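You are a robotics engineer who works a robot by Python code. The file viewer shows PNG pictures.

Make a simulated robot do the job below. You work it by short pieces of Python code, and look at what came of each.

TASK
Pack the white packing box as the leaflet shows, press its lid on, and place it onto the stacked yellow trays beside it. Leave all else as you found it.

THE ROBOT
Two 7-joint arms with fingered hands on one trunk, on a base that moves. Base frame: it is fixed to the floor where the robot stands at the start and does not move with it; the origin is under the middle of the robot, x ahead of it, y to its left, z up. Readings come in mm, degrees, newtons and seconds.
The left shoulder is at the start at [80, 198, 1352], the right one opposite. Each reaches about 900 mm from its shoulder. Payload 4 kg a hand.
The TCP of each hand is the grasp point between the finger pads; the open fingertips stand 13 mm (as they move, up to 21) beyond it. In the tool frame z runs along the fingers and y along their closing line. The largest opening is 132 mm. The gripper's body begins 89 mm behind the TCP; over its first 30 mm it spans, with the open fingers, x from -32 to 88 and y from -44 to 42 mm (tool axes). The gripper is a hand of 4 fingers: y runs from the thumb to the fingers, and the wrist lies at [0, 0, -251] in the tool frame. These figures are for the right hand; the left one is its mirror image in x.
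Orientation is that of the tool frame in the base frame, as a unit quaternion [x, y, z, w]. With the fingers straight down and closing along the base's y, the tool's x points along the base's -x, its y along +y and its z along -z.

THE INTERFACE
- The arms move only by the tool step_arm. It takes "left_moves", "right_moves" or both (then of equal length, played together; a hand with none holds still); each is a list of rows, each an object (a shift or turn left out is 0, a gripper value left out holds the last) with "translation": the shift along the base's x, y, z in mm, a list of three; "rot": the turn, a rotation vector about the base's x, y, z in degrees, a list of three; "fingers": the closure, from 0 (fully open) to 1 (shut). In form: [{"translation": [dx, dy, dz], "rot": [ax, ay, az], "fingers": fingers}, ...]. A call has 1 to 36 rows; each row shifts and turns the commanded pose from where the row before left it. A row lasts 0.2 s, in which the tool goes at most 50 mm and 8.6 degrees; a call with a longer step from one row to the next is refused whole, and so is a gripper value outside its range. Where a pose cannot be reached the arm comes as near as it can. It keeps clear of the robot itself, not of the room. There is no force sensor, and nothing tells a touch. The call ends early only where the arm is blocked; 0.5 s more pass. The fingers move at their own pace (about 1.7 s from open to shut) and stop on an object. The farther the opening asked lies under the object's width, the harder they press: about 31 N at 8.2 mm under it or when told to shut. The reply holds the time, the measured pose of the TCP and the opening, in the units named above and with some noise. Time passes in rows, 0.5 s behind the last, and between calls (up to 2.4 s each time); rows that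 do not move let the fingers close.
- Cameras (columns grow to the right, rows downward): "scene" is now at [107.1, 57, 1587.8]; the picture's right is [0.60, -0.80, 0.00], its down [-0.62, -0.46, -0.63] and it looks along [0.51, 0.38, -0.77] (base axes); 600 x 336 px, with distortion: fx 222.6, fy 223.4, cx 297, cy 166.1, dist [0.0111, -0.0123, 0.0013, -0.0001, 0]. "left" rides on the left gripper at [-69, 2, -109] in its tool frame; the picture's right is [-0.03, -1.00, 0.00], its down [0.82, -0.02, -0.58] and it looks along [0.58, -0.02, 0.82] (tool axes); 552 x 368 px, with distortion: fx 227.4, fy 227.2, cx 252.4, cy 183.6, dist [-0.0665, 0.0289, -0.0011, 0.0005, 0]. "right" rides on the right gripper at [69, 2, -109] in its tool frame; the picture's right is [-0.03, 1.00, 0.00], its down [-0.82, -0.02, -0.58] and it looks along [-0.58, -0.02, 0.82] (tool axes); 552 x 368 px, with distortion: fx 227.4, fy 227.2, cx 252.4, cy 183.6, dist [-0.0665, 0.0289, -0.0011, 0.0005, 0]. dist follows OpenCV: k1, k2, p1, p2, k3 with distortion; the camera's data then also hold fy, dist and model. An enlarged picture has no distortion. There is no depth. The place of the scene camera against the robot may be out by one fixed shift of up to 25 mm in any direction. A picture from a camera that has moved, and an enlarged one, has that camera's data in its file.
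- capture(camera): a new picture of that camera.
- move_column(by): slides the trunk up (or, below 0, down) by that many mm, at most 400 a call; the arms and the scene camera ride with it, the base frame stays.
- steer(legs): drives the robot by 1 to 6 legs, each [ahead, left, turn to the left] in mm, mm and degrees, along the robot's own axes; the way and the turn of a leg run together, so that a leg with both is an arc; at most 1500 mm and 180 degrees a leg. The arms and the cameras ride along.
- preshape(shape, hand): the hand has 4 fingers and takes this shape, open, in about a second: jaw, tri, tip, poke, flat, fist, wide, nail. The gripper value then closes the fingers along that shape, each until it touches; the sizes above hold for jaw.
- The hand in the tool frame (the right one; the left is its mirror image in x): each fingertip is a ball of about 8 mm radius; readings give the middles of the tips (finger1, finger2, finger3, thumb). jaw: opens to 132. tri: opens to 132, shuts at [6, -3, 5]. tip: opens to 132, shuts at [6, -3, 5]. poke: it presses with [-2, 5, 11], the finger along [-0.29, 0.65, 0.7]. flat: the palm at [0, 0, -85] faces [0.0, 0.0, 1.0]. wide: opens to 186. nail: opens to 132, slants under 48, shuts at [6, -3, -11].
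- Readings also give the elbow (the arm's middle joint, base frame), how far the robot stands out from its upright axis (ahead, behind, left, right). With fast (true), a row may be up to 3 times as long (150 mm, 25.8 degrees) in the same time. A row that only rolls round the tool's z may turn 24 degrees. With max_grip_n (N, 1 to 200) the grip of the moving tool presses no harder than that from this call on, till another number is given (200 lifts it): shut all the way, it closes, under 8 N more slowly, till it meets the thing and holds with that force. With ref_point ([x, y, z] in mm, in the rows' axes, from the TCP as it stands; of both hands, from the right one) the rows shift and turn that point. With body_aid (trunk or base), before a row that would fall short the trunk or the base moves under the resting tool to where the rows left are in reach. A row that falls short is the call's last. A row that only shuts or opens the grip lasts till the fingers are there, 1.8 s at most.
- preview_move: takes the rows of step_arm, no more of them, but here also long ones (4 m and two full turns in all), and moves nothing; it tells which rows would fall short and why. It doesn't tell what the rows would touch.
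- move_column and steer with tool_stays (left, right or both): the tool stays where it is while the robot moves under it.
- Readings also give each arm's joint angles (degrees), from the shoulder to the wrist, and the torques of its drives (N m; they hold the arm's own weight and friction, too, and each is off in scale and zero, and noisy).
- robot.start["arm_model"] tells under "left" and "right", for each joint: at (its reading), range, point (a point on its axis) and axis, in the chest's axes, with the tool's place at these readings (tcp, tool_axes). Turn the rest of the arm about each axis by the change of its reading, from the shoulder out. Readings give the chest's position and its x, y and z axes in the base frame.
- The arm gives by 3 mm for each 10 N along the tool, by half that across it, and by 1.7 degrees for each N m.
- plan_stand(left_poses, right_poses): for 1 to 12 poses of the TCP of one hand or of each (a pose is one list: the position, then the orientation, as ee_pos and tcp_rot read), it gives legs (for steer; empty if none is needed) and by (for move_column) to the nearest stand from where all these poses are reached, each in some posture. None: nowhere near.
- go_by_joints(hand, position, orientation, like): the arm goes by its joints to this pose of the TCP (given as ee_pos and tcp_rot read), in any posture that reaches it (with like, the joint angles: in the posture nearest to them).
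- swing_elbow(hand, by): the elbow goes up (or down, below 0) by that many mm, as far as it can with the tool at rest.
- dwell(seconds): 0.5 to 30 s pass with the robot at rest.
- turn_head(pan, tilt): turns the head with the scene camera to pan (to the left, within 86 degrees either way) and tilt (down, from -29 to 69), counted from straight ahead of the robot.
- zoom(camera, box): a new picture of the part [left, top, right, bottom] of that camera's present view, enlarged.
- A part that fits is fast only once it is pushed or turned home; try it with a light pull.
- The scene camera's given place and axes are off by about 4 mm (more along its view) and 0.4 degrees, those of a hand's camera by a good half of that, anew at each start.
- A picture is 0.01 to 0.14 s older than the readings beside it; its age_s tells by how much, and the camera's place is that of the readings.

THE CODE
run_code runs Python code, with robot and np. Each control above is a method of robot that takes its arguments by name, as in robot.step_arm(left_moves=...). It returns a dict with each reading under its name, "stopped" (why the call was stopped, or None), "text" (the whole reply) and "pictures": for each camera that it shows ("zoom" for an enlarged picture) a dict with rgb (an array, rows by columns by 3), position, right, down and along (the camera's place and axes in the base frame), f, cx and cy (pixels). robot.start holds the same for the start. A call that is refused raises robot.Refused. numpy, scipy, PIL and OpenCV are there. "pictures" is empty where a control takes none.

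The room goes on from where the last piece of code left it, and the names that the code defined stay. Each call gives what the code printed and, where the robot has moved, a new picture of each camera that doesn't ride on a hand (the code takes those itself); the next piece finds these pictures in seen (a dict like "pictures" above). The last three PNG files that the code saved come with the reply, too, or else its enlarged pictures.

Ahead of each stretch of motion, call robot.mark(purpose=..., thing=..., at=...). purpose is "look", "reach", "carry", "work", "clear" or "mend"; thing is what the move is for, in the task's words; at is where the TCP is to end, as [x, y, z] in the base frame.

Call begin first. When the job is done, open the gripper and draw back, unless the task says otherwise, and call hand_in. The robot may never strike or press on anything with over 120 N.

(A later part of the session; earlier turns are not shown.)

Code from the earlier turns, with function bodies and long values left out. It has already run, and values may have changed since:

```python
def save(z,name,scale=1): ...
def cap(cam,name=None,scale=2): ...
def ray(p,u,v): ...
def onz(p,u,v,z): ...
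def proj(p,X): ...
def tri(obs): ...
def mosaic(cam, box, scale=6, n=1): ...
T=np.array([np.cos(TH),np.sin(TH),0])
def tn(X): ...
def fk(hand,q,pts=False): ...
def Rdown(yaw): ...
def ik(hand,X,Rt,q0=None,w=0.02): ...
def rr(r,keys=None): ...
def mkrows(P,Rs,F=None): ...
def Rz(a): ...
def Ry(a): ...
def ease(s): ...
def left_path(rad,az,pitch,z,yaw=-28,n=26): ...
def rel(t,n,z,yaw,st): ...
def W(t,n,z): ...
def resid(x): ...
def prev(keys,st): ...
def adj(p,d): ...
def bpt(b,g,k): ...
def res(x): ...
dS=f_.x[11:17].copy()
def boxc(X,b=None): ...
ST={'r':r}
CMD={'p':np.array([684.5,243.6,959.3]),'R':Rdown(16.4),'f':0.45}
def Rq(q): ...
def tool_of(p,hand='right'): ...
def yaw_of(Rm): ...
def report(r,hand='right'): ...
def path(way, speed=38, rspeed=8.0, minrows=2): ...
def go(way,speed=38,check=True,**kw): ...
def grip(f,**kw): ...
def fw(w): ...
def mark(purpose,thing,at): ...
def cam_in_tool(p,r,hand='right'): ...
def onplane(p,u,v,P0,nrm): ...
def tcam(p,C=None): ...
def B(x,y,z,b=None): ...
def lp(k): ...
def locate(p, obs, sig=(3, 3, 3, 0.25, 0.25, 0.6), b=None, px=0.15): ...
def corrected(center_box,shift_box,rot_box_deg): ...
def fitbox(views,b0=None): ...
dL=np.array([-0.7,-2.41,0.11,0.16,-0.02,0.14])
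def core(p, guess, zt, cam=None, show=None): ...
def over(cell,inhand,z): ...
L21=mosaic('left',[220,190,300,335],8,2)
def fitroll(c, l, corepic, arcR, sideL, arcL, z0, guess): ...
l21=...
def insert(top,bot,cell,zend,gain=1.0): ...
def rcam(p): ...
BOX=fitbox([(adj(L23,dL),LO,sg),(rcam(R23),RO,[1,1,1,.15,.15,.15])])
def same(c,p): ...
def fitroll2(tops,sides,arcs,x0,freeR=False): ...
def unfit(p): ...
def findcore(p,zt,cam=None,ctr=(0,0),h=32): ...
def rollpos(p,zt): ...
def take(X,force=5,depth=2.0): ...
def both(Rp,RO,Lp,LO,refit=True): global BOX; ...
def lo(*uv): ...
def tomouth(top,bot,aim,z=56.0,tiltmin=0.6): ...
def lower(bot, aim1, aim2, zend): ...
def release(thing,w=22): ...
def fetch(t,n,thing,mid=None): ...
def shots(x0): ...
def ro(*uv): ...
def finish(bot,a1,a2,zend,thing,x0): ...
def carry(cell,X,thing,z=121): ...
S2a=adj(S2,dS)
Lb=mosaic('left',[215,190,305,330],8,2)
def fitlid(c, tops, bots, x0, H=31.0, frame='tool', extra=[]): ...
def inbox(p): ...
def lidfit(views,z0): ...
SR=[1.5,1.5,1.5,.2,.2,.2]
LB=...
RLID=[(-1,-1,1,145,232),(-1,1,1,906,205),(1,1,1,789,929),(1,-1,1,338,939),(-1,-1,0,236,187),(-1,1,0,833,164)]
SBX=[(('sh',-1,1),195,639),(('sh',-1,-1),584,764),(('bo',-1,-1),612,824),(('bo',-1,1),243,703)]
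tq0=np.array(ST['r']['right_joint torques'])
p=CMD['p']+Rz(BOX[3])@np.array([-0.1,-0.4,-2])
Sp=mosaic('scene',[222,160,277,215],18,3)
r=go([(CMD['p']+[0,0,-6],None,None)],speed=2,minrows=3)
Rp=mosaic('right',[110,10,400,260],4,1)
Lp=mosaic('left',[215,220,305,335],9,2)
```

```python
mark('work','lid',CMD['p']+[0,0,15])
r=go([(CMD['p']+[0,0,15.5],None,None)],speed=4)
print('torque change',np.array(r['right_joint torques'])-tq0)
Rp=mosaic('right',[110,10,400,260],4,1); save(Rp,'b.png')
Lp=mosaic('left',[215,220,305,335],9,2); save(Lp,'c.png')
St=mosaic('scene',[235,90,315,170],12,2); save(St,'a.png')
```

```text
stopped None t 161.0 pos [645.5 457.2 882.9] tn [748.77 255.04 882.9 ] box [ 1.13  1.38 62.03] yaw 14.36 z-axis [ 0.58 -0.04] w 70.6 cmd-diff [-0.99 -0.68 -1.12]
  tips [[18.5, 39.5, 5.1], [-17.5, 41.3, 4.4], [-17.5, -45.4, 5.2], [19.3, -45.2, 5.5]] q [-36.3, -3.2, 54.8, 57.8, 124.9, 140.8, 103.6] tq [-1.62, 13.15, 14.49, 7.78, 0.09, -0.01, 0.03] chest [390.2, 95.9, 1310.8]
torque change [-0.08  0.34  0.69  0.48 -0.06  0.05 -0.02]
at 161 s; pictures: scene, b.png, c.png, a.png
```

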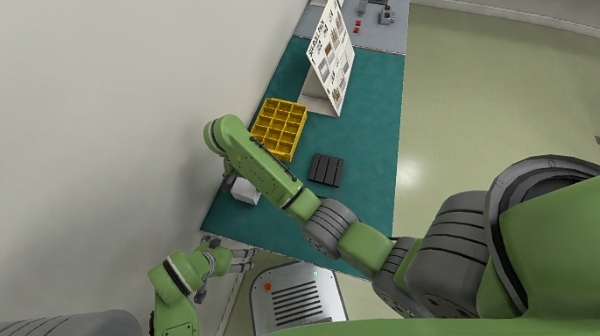

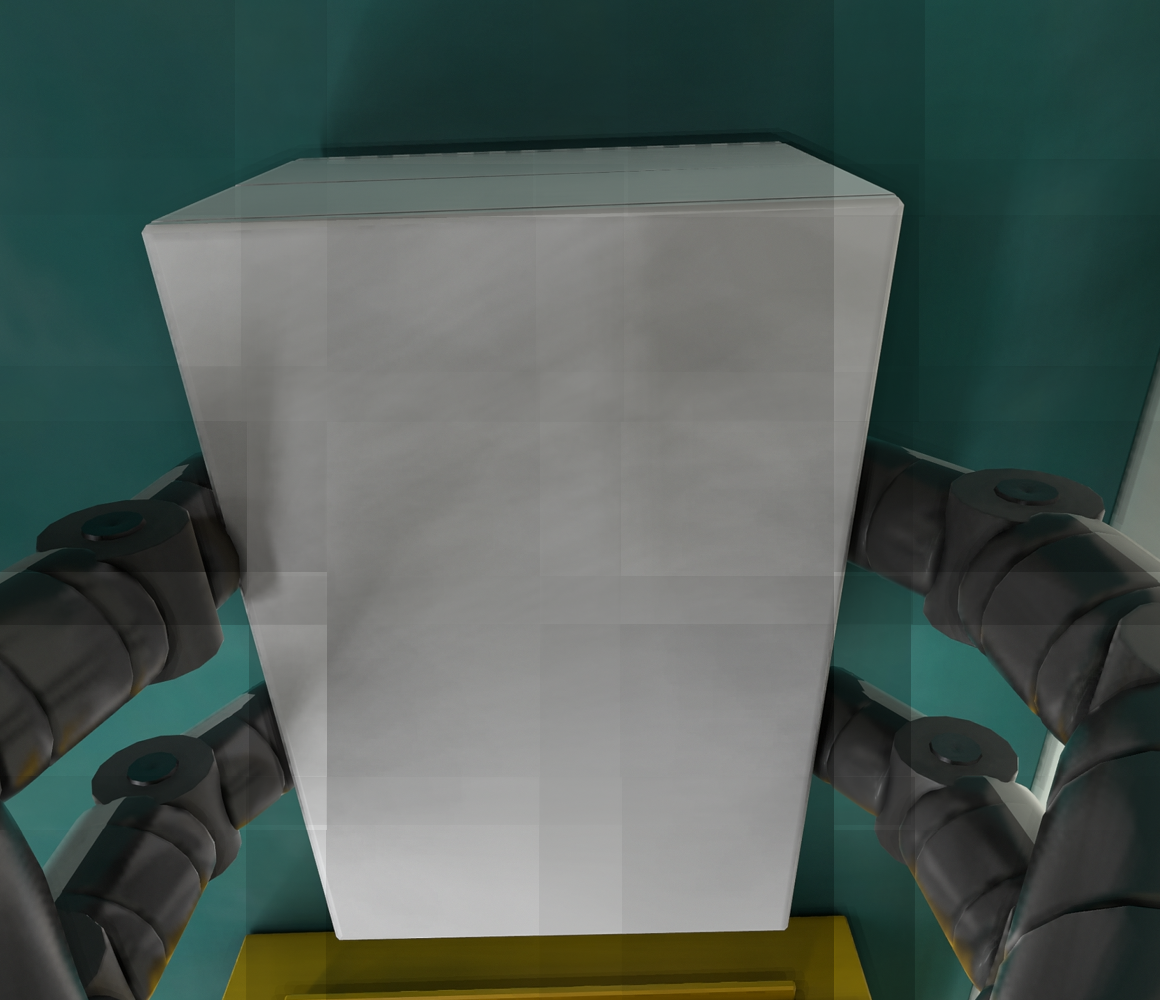

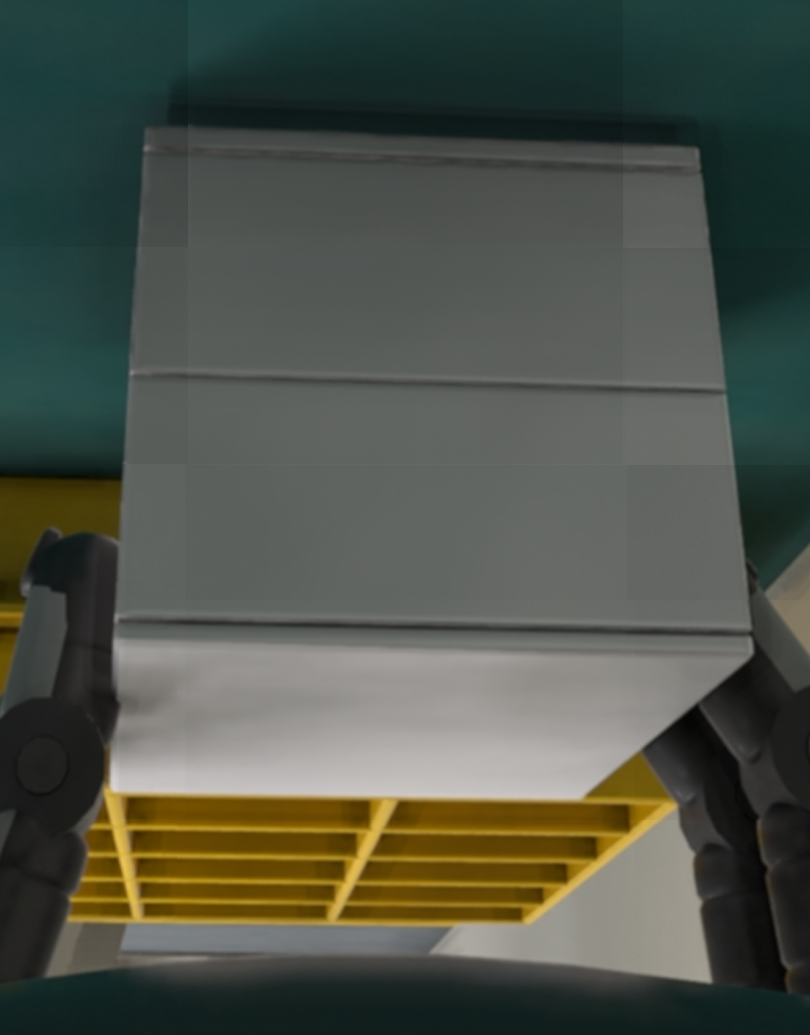

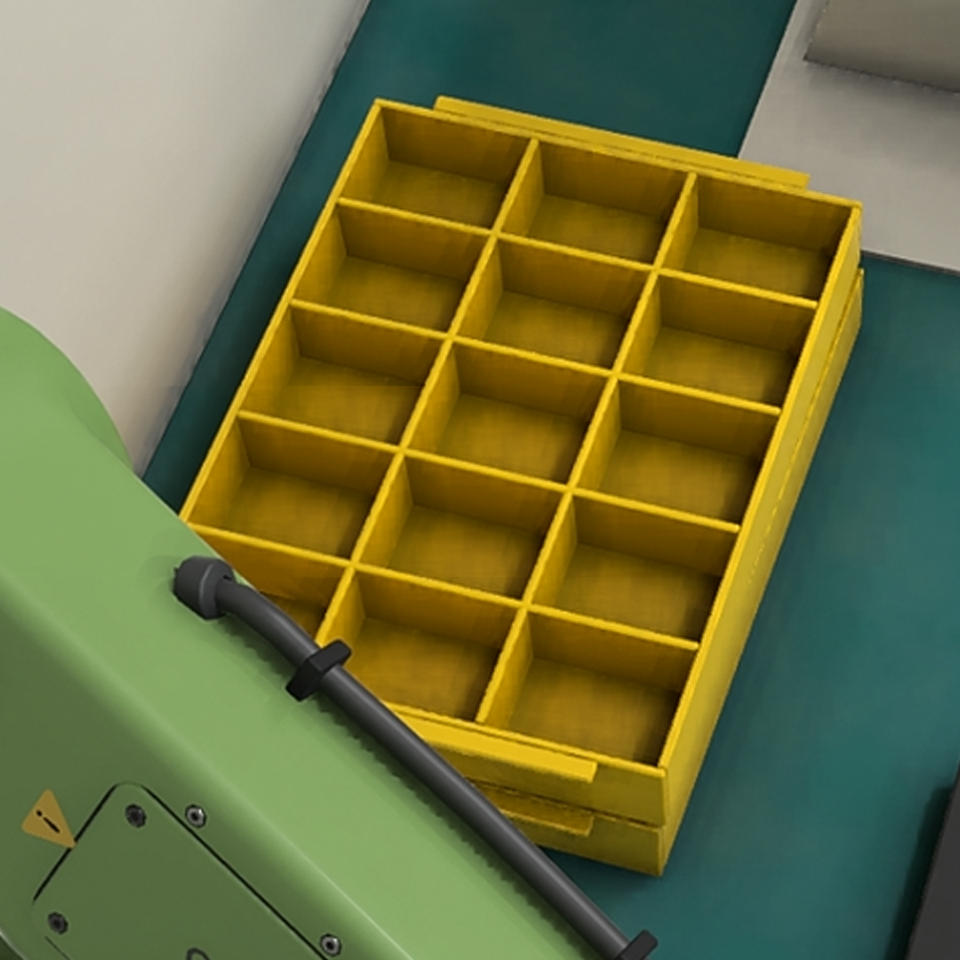

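```python
foot=onz(same(l21,L21) if False else adj(L21,dL),538,497,821); print('foot',tn(foot))
for p_,uv in ((adj(L21,dL),(547,738)),(adj(Lb,dL),(610,946))):
    print([tn(onplane(p_,*uv,W(t_,0,0),T)) for t_ in (879,882,885)])
print(tn(tri([(adj(L21,dL),547,738),(adj(Lb,dL),610,946),(S2a,284,328)])[0]))
Sta=adj(St,dS)
for z in (880,882): print(z,[tn(onz(Sta,u,v,z)) for u,v in [(376,100),(861,204),(666,768),(449,336),(612,376),(402,451),(570,491)]])
tgt=W(996,235,878.2+60+8); mark('carry','white packing box',W(996,235,938))
p0=CMD['p'].copy()
Rm=Rz(2.0)@CMD['R']
r=go([(p0+W(8,0,40),None,None),(W(805,250,955),None,None),(W(960,238,955),Rm,None),(tgt,None,None)],speed=22)
Rp=mosaic('right',[110,0,400,280],4,1); save(Rp,'b.png')
Lp=mosaic('left',[205,270,300,335],11,2); save(Lp,'c.png')
St2=mosaic('scene',[235,80,315,170],11,2); save(St2,'a.png')
```

```text
foot [886.27 325.45 821.  ]
[array([879.  , 320.89, 881.17]), array([882.  , 321.53, 880.45]), array([885.  , 322.17, 879.74])]
[array([879.  , 321.1 , 880.89]), array([882.  , 321.75, 880.47]), array([885.  , 322.4 , 880.04])]
[881.18 320.95 880.46]
880 [array([1108.33,  321.17,  880.  ]), array([1107.98,  153.14,  880.  ]), array([883.29, 152.71, 880.  ]), array([1018.37,  264.72,  880.  ]), array([1017.03,  210.26,  880.  ]), array([971.01, 263.89, 880.  ]), array([970.54, 209.36, 880.  ])]
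882 [array([1106.47,  320.26,  882.  ]), array([1106.13,  152.74,  882.  ]), array([882.13, 152.31, 882.  ]), array([1016.79,  263.98,  882.  ]), array([1015.46,  209.69,  882.  ]), array([969.58, 263.16, 882.  ]), array([969.11, 208.79, 882.  ])]
stopped None t 165.3 pos [886.8 507.5 945.7] tn [994.42 234.74 945.7 ] box [247.32 -10.65 124.83] yaw 16.21 z-axis [0.65 0.32] w 70.6 cmd-diff [-1.44 -0.7  -0.5 ]
  tips [[18.5, 39.5, 5.1], [-17.5, 41.3, 4.4], [-17.5, -45.4, 5.2], [19.3, -45.2, 5.5]] q [-12.4, 34.8, 37.4, 32.5, 131.9, 131.1, 84.6] tq [-1.65, 20.24, 15.94, 8.1, -0.02, 0.09, -0.01] chest [390.8, 95.9, 1310.7]
at 165 s; pictures: scene, b.png, c.png, a.png
```

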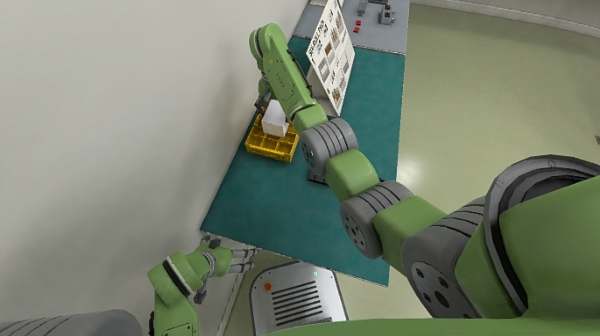

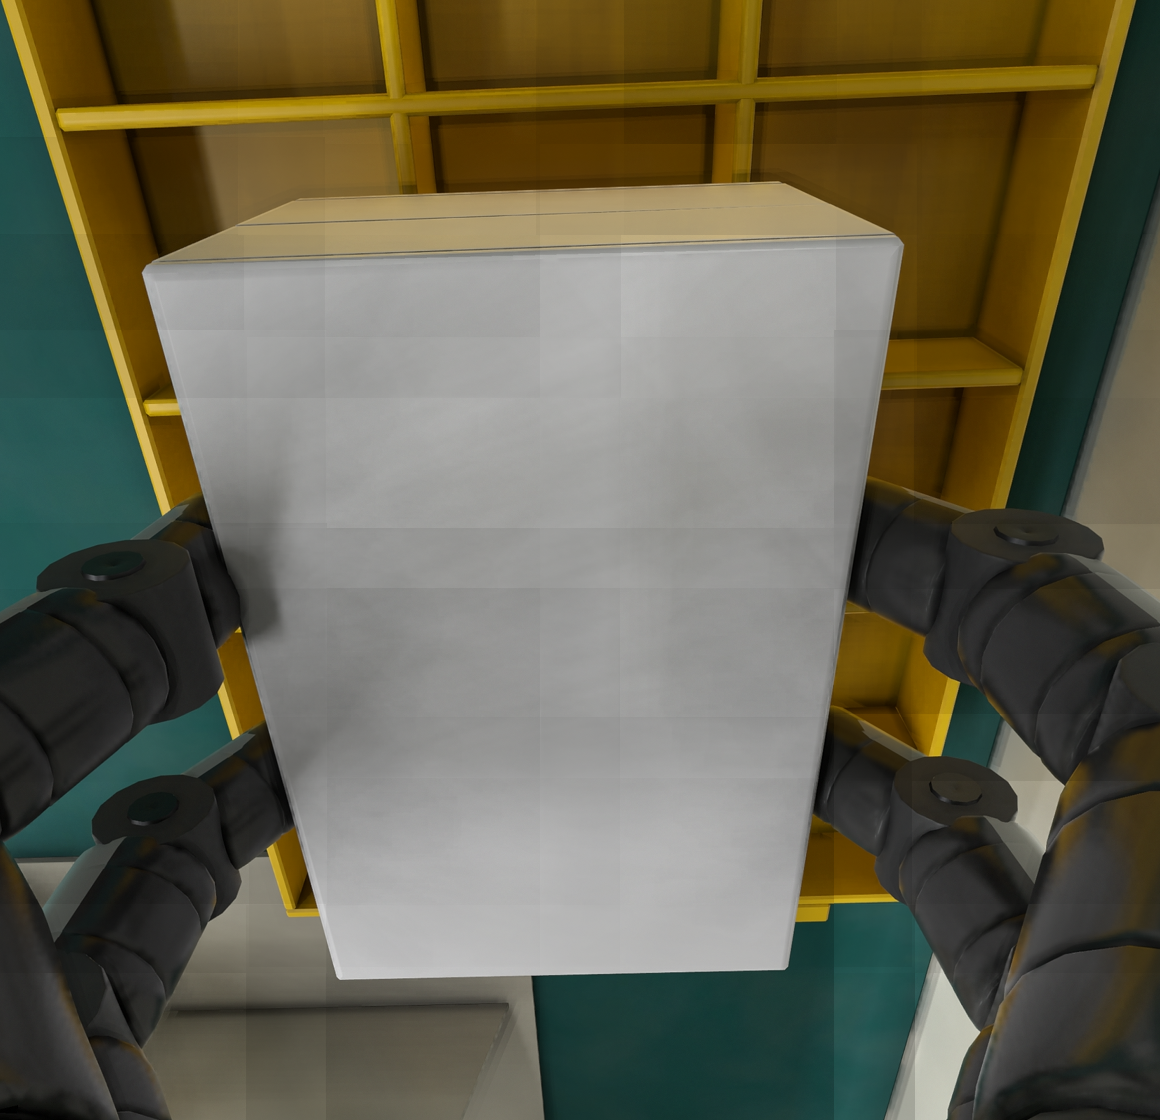

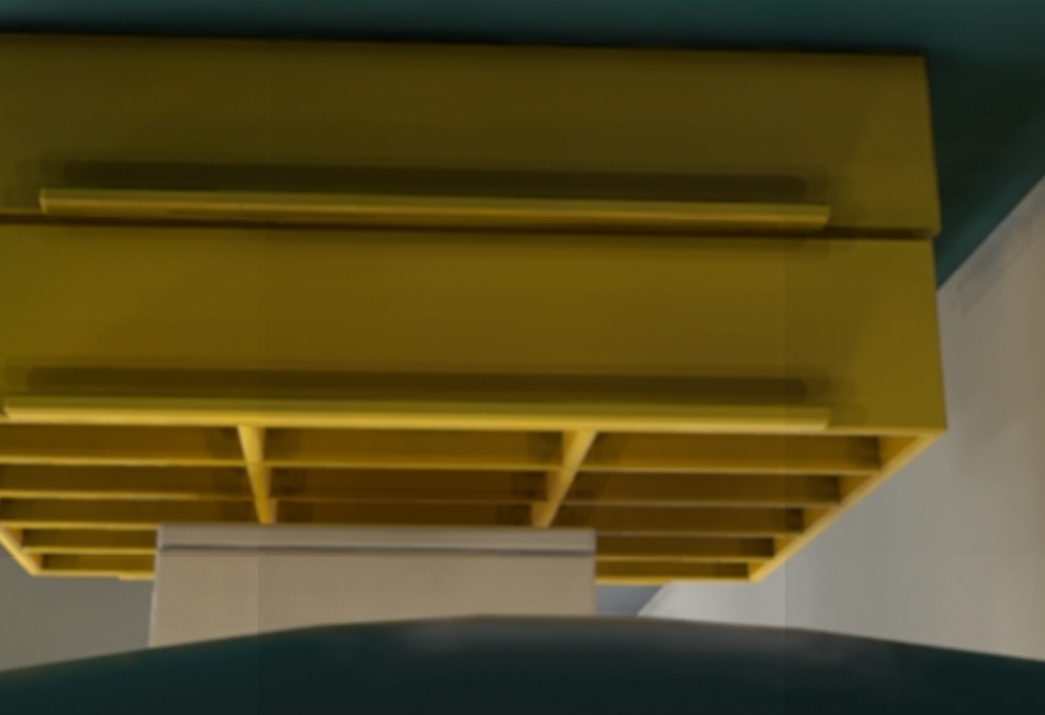

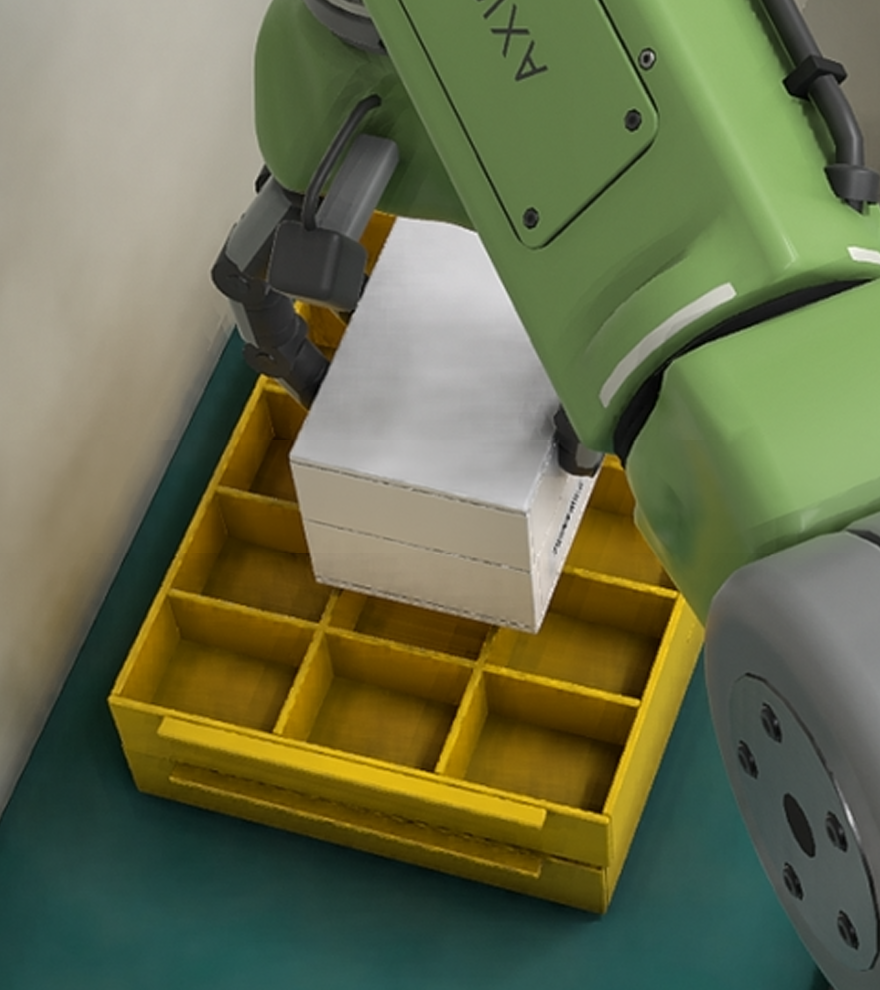

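```python
tq1=np.array(ST['r']['right_joint torques'])
p=CMD['p']+W(0,3.3,-4)
r=go([(p,None,None),(p+[0,0,-5.3],None,None)],speed=3)
print('torque change',np.array(r['right_joint torques'])-tq1)
Lp=mosaic('left',[205,270,300,335],11,2); save(Lp,'c.png')
```

```text
stopped None t 166.6 pos [887.6 510.7 937.2] tn [996.1  237.58 937.2 ] box [248.9   -7.75 116.33] yaw 16.21 z-axis [0.65 0.32] w 70.6 cmd-diff [ 0.3  -0.67  0.3 ]
  tips [[18.5, 39.5, 5.1], [-17.5, 41.3, 4.4], [-17.5, -45.4, 5.2], [19.3, -45.2, 5.5]] q [-12.6, 36.1, 34.9, 32.5, 133.2, 129.1, 86.2] tq [-2.43, 19.19, 14.57, 6.89, 0.21, -0.02, 0.08] chest [390.7, 95.6, 1310.8]
torque change [-0.78 -1.05 -1.37 -1.21  0.23 -0.11  0.09]
at 167 s; pictures: scene, c.png
```

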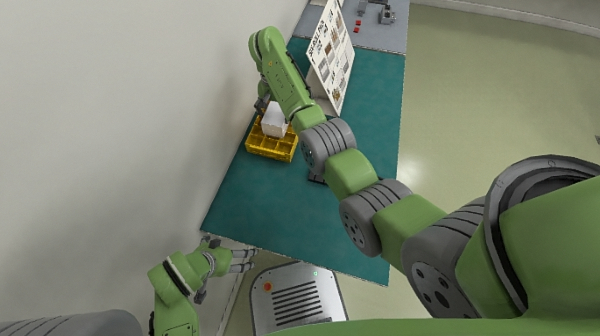

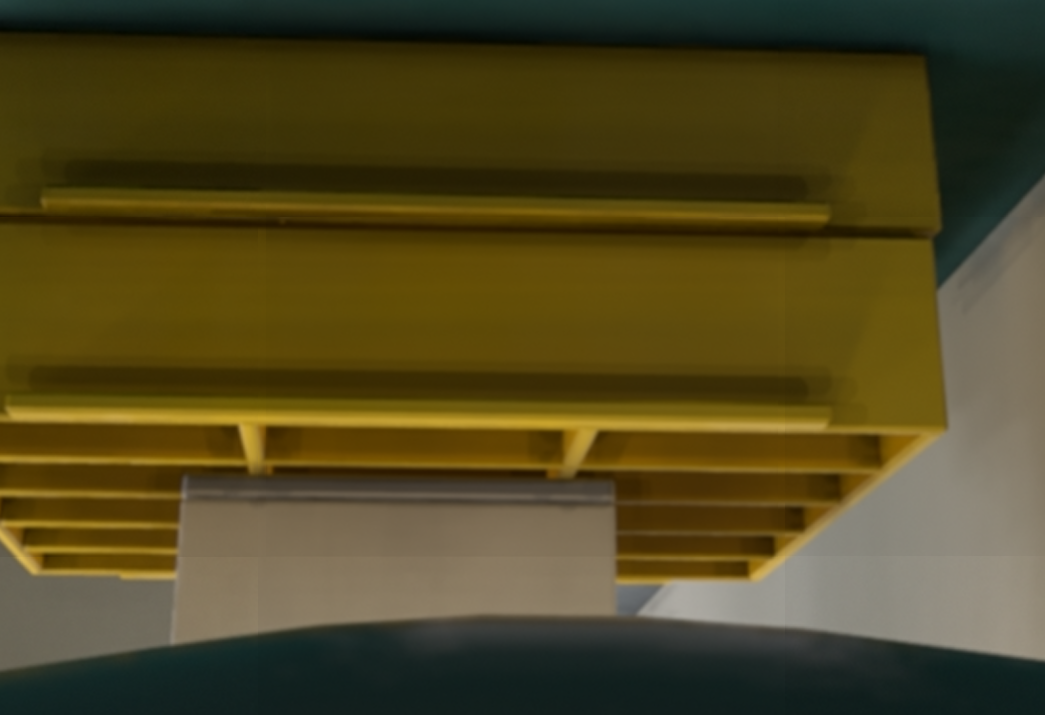

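```python
end=W(860,-20,985)
mark('clear','white packing box',end)
r=grip(fw(102),max_grip_n=200)
p0=CMD['p'].copy()
r=go([(p0+[0,0,32],None,None),(p0+W(-35,-45,55),None,None),(end,None,0.0)],speed=32)
save(mosaic('scene',[232,85,322,175],11,3),'a.png')
save(mosaic('right',[330,130,552,320],5,1),'b.png')
save(mosaic('scene',[190,0,420,300],4,1),'c.png')
```

```text
stopped None t 168.1 pos [886.4 509.9 937.4] tn [994.72 237.15 937.4 ] box [247.54  -8.23 116.53] yaw 16.21 z-axis [0.65 0.32] w 101.2 cmd-diff [-0.9  -1.47  0.5 ]
  tips [[18.3, 59.0, 5.7], [-18.9, 59.3, 5.7], [-18.4, -58.8, 4.7], [19.1, -58.3, 5.4]] q [-12.6, 35.7, 35.1, 32.7, 133.1, 129.2, 86.1] tq [-1.67, 19.31, 14.37, 6.74, 0.08, 0.04, -0.01] chest [390.4, 95.6, 1310.7]
right hand would fall short: row 10, 11, 12 (row 10: joint 3, 6 at its end (1 is at the shoulder); short by 29.0 mm and 0.0 degrees; the last pose is in reach with the trunk moved by 50.0 mm; with body_aid the robot looks for a place from which the rows are in reach)
right fingertips at the last pose, as now bent (base frame): [[796.0, 276.0, 978.0], [831.0, 286.0, 979.0], [864.0, 173.0, 980.0], [828.0, 162.0, 979.0]]
Traceback (most recent call last):
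  File "code95", line 6, in <module>
    r=go([(p0+[0,0,32],None,None),(p0+W(-35,-45,55),None,None),(end,None,0.0)],speed=32)
  File "code23", line 37, in go
    if not t.startswith('every row'): print(t); raise RuntimeError('not in reach')
                                                ^^^^^^^^^^^^^^^^^^^^^^^^^^^^^^^^^^
RuntimeError: not in reach
at 168 s; pictures: scene
```

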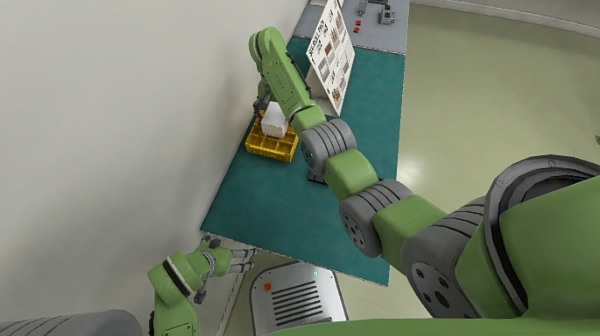

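```python
end=W(890,-20,950)
mark('clear','white packing box',end)
p0=CMD['p'].copy()
r=go([(p0+[0,0,32],None,None),(p0+W(-25,-60,46),None,None),(W(925,70,975),None,fw(125)),(end,None,0.0)],speed=32)
save(mosaic('scene',[232,85,322,175],11,3),'a.png')
save(mosaic('right',[330,130,552,320],5,1),'b.png')
save(mosaic('scene',[190,0,420,300],4,1),'c.png')
```

```text
stopped None t 171.7 pos [859.2 233.2 949.1] tn [890.05 -20.43 949.1 ] box [ 151.59 -269.18  128.23] yaw 16.33 z-axis [0.65 0.32] w 132.3 cmd-diff [ 0.17 -0.4  -0.9 ]
  tips [[18.5, 73.6, 6.3], [-18.0, 73.8, 5.2], [-18.1, -73.9, 5.1], [18.4, -73.3, 4.7]] q [7.6, -37.2, 89.7, 63.6, 113.8, 154.9, 46.4] tq [-1.42, 7.05, 13.42, 6.6, 0.11, -0.05, 0.08] chest [390.8, 94.0, 1306.5]
at 172 s; pictures: scene, a.png, b.png, c.png
```

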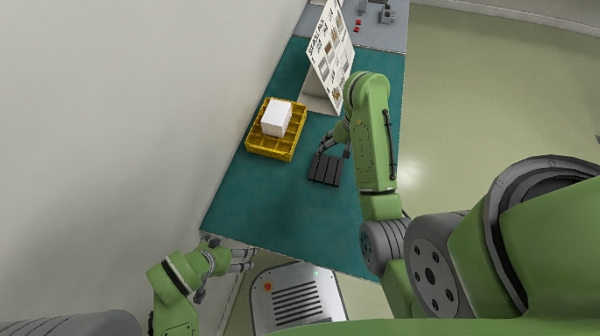

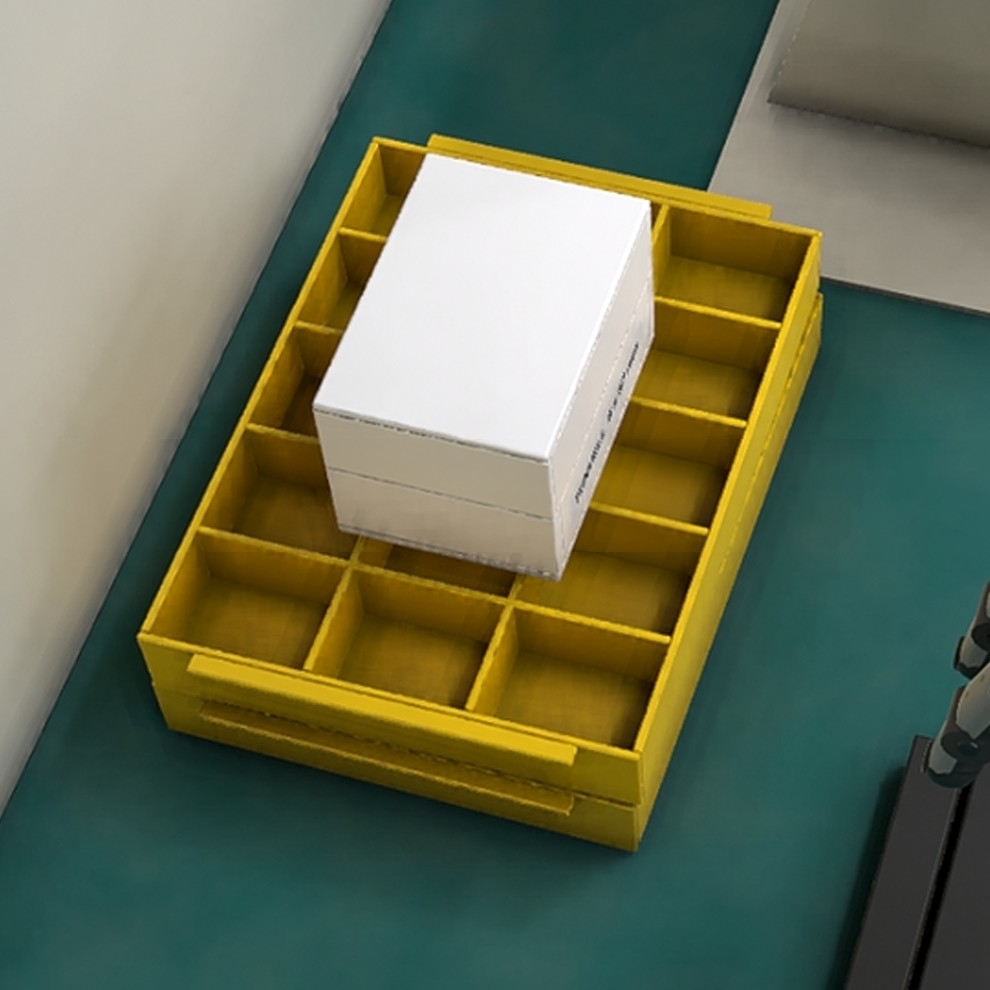

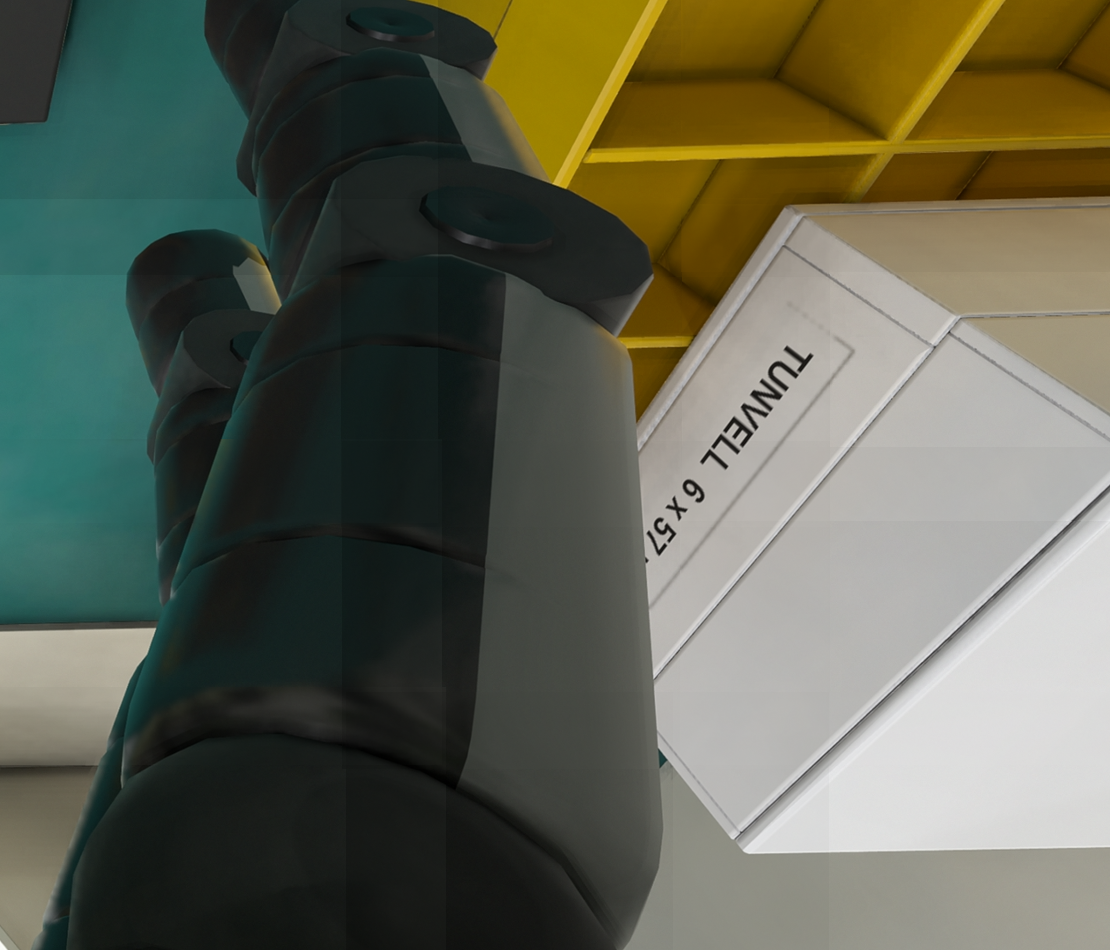

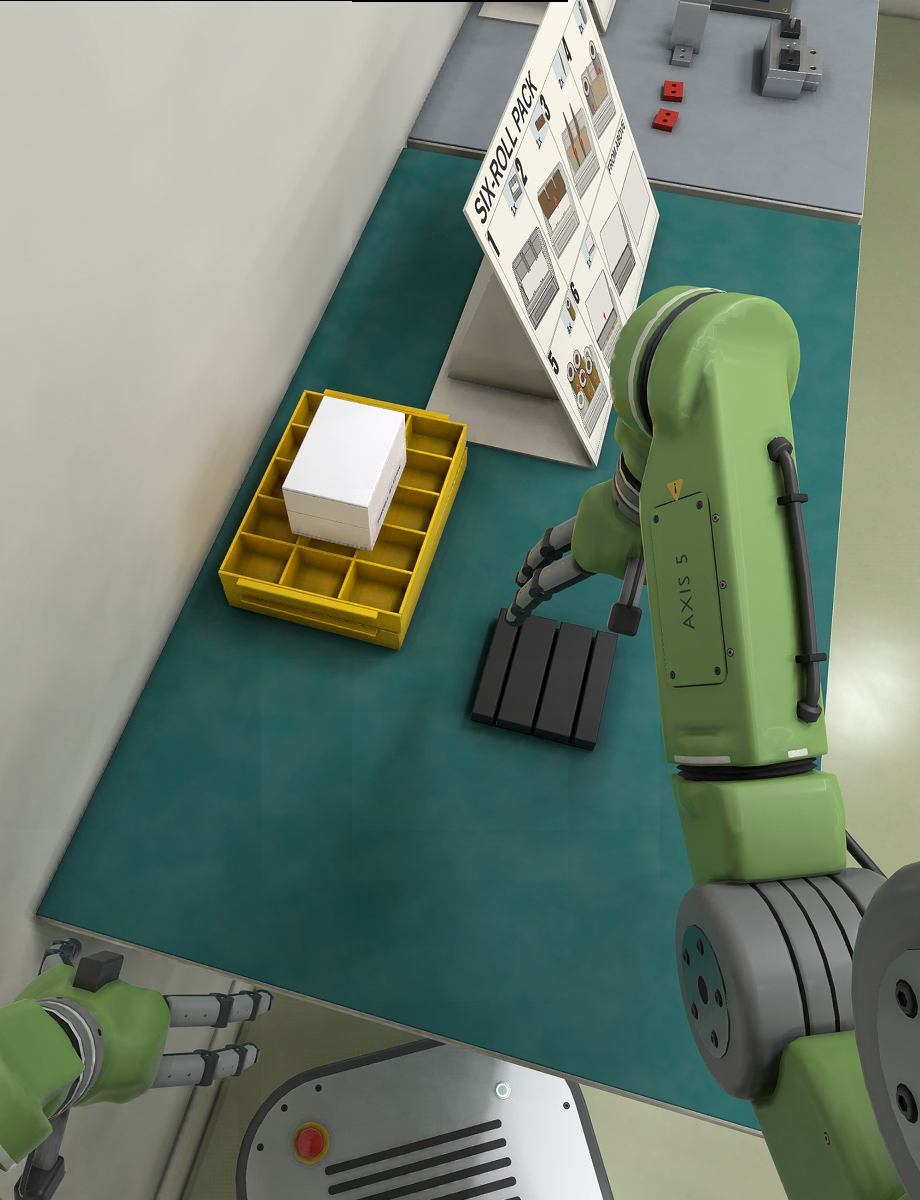

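Request:
hand_in()

```text
Handed in.
```

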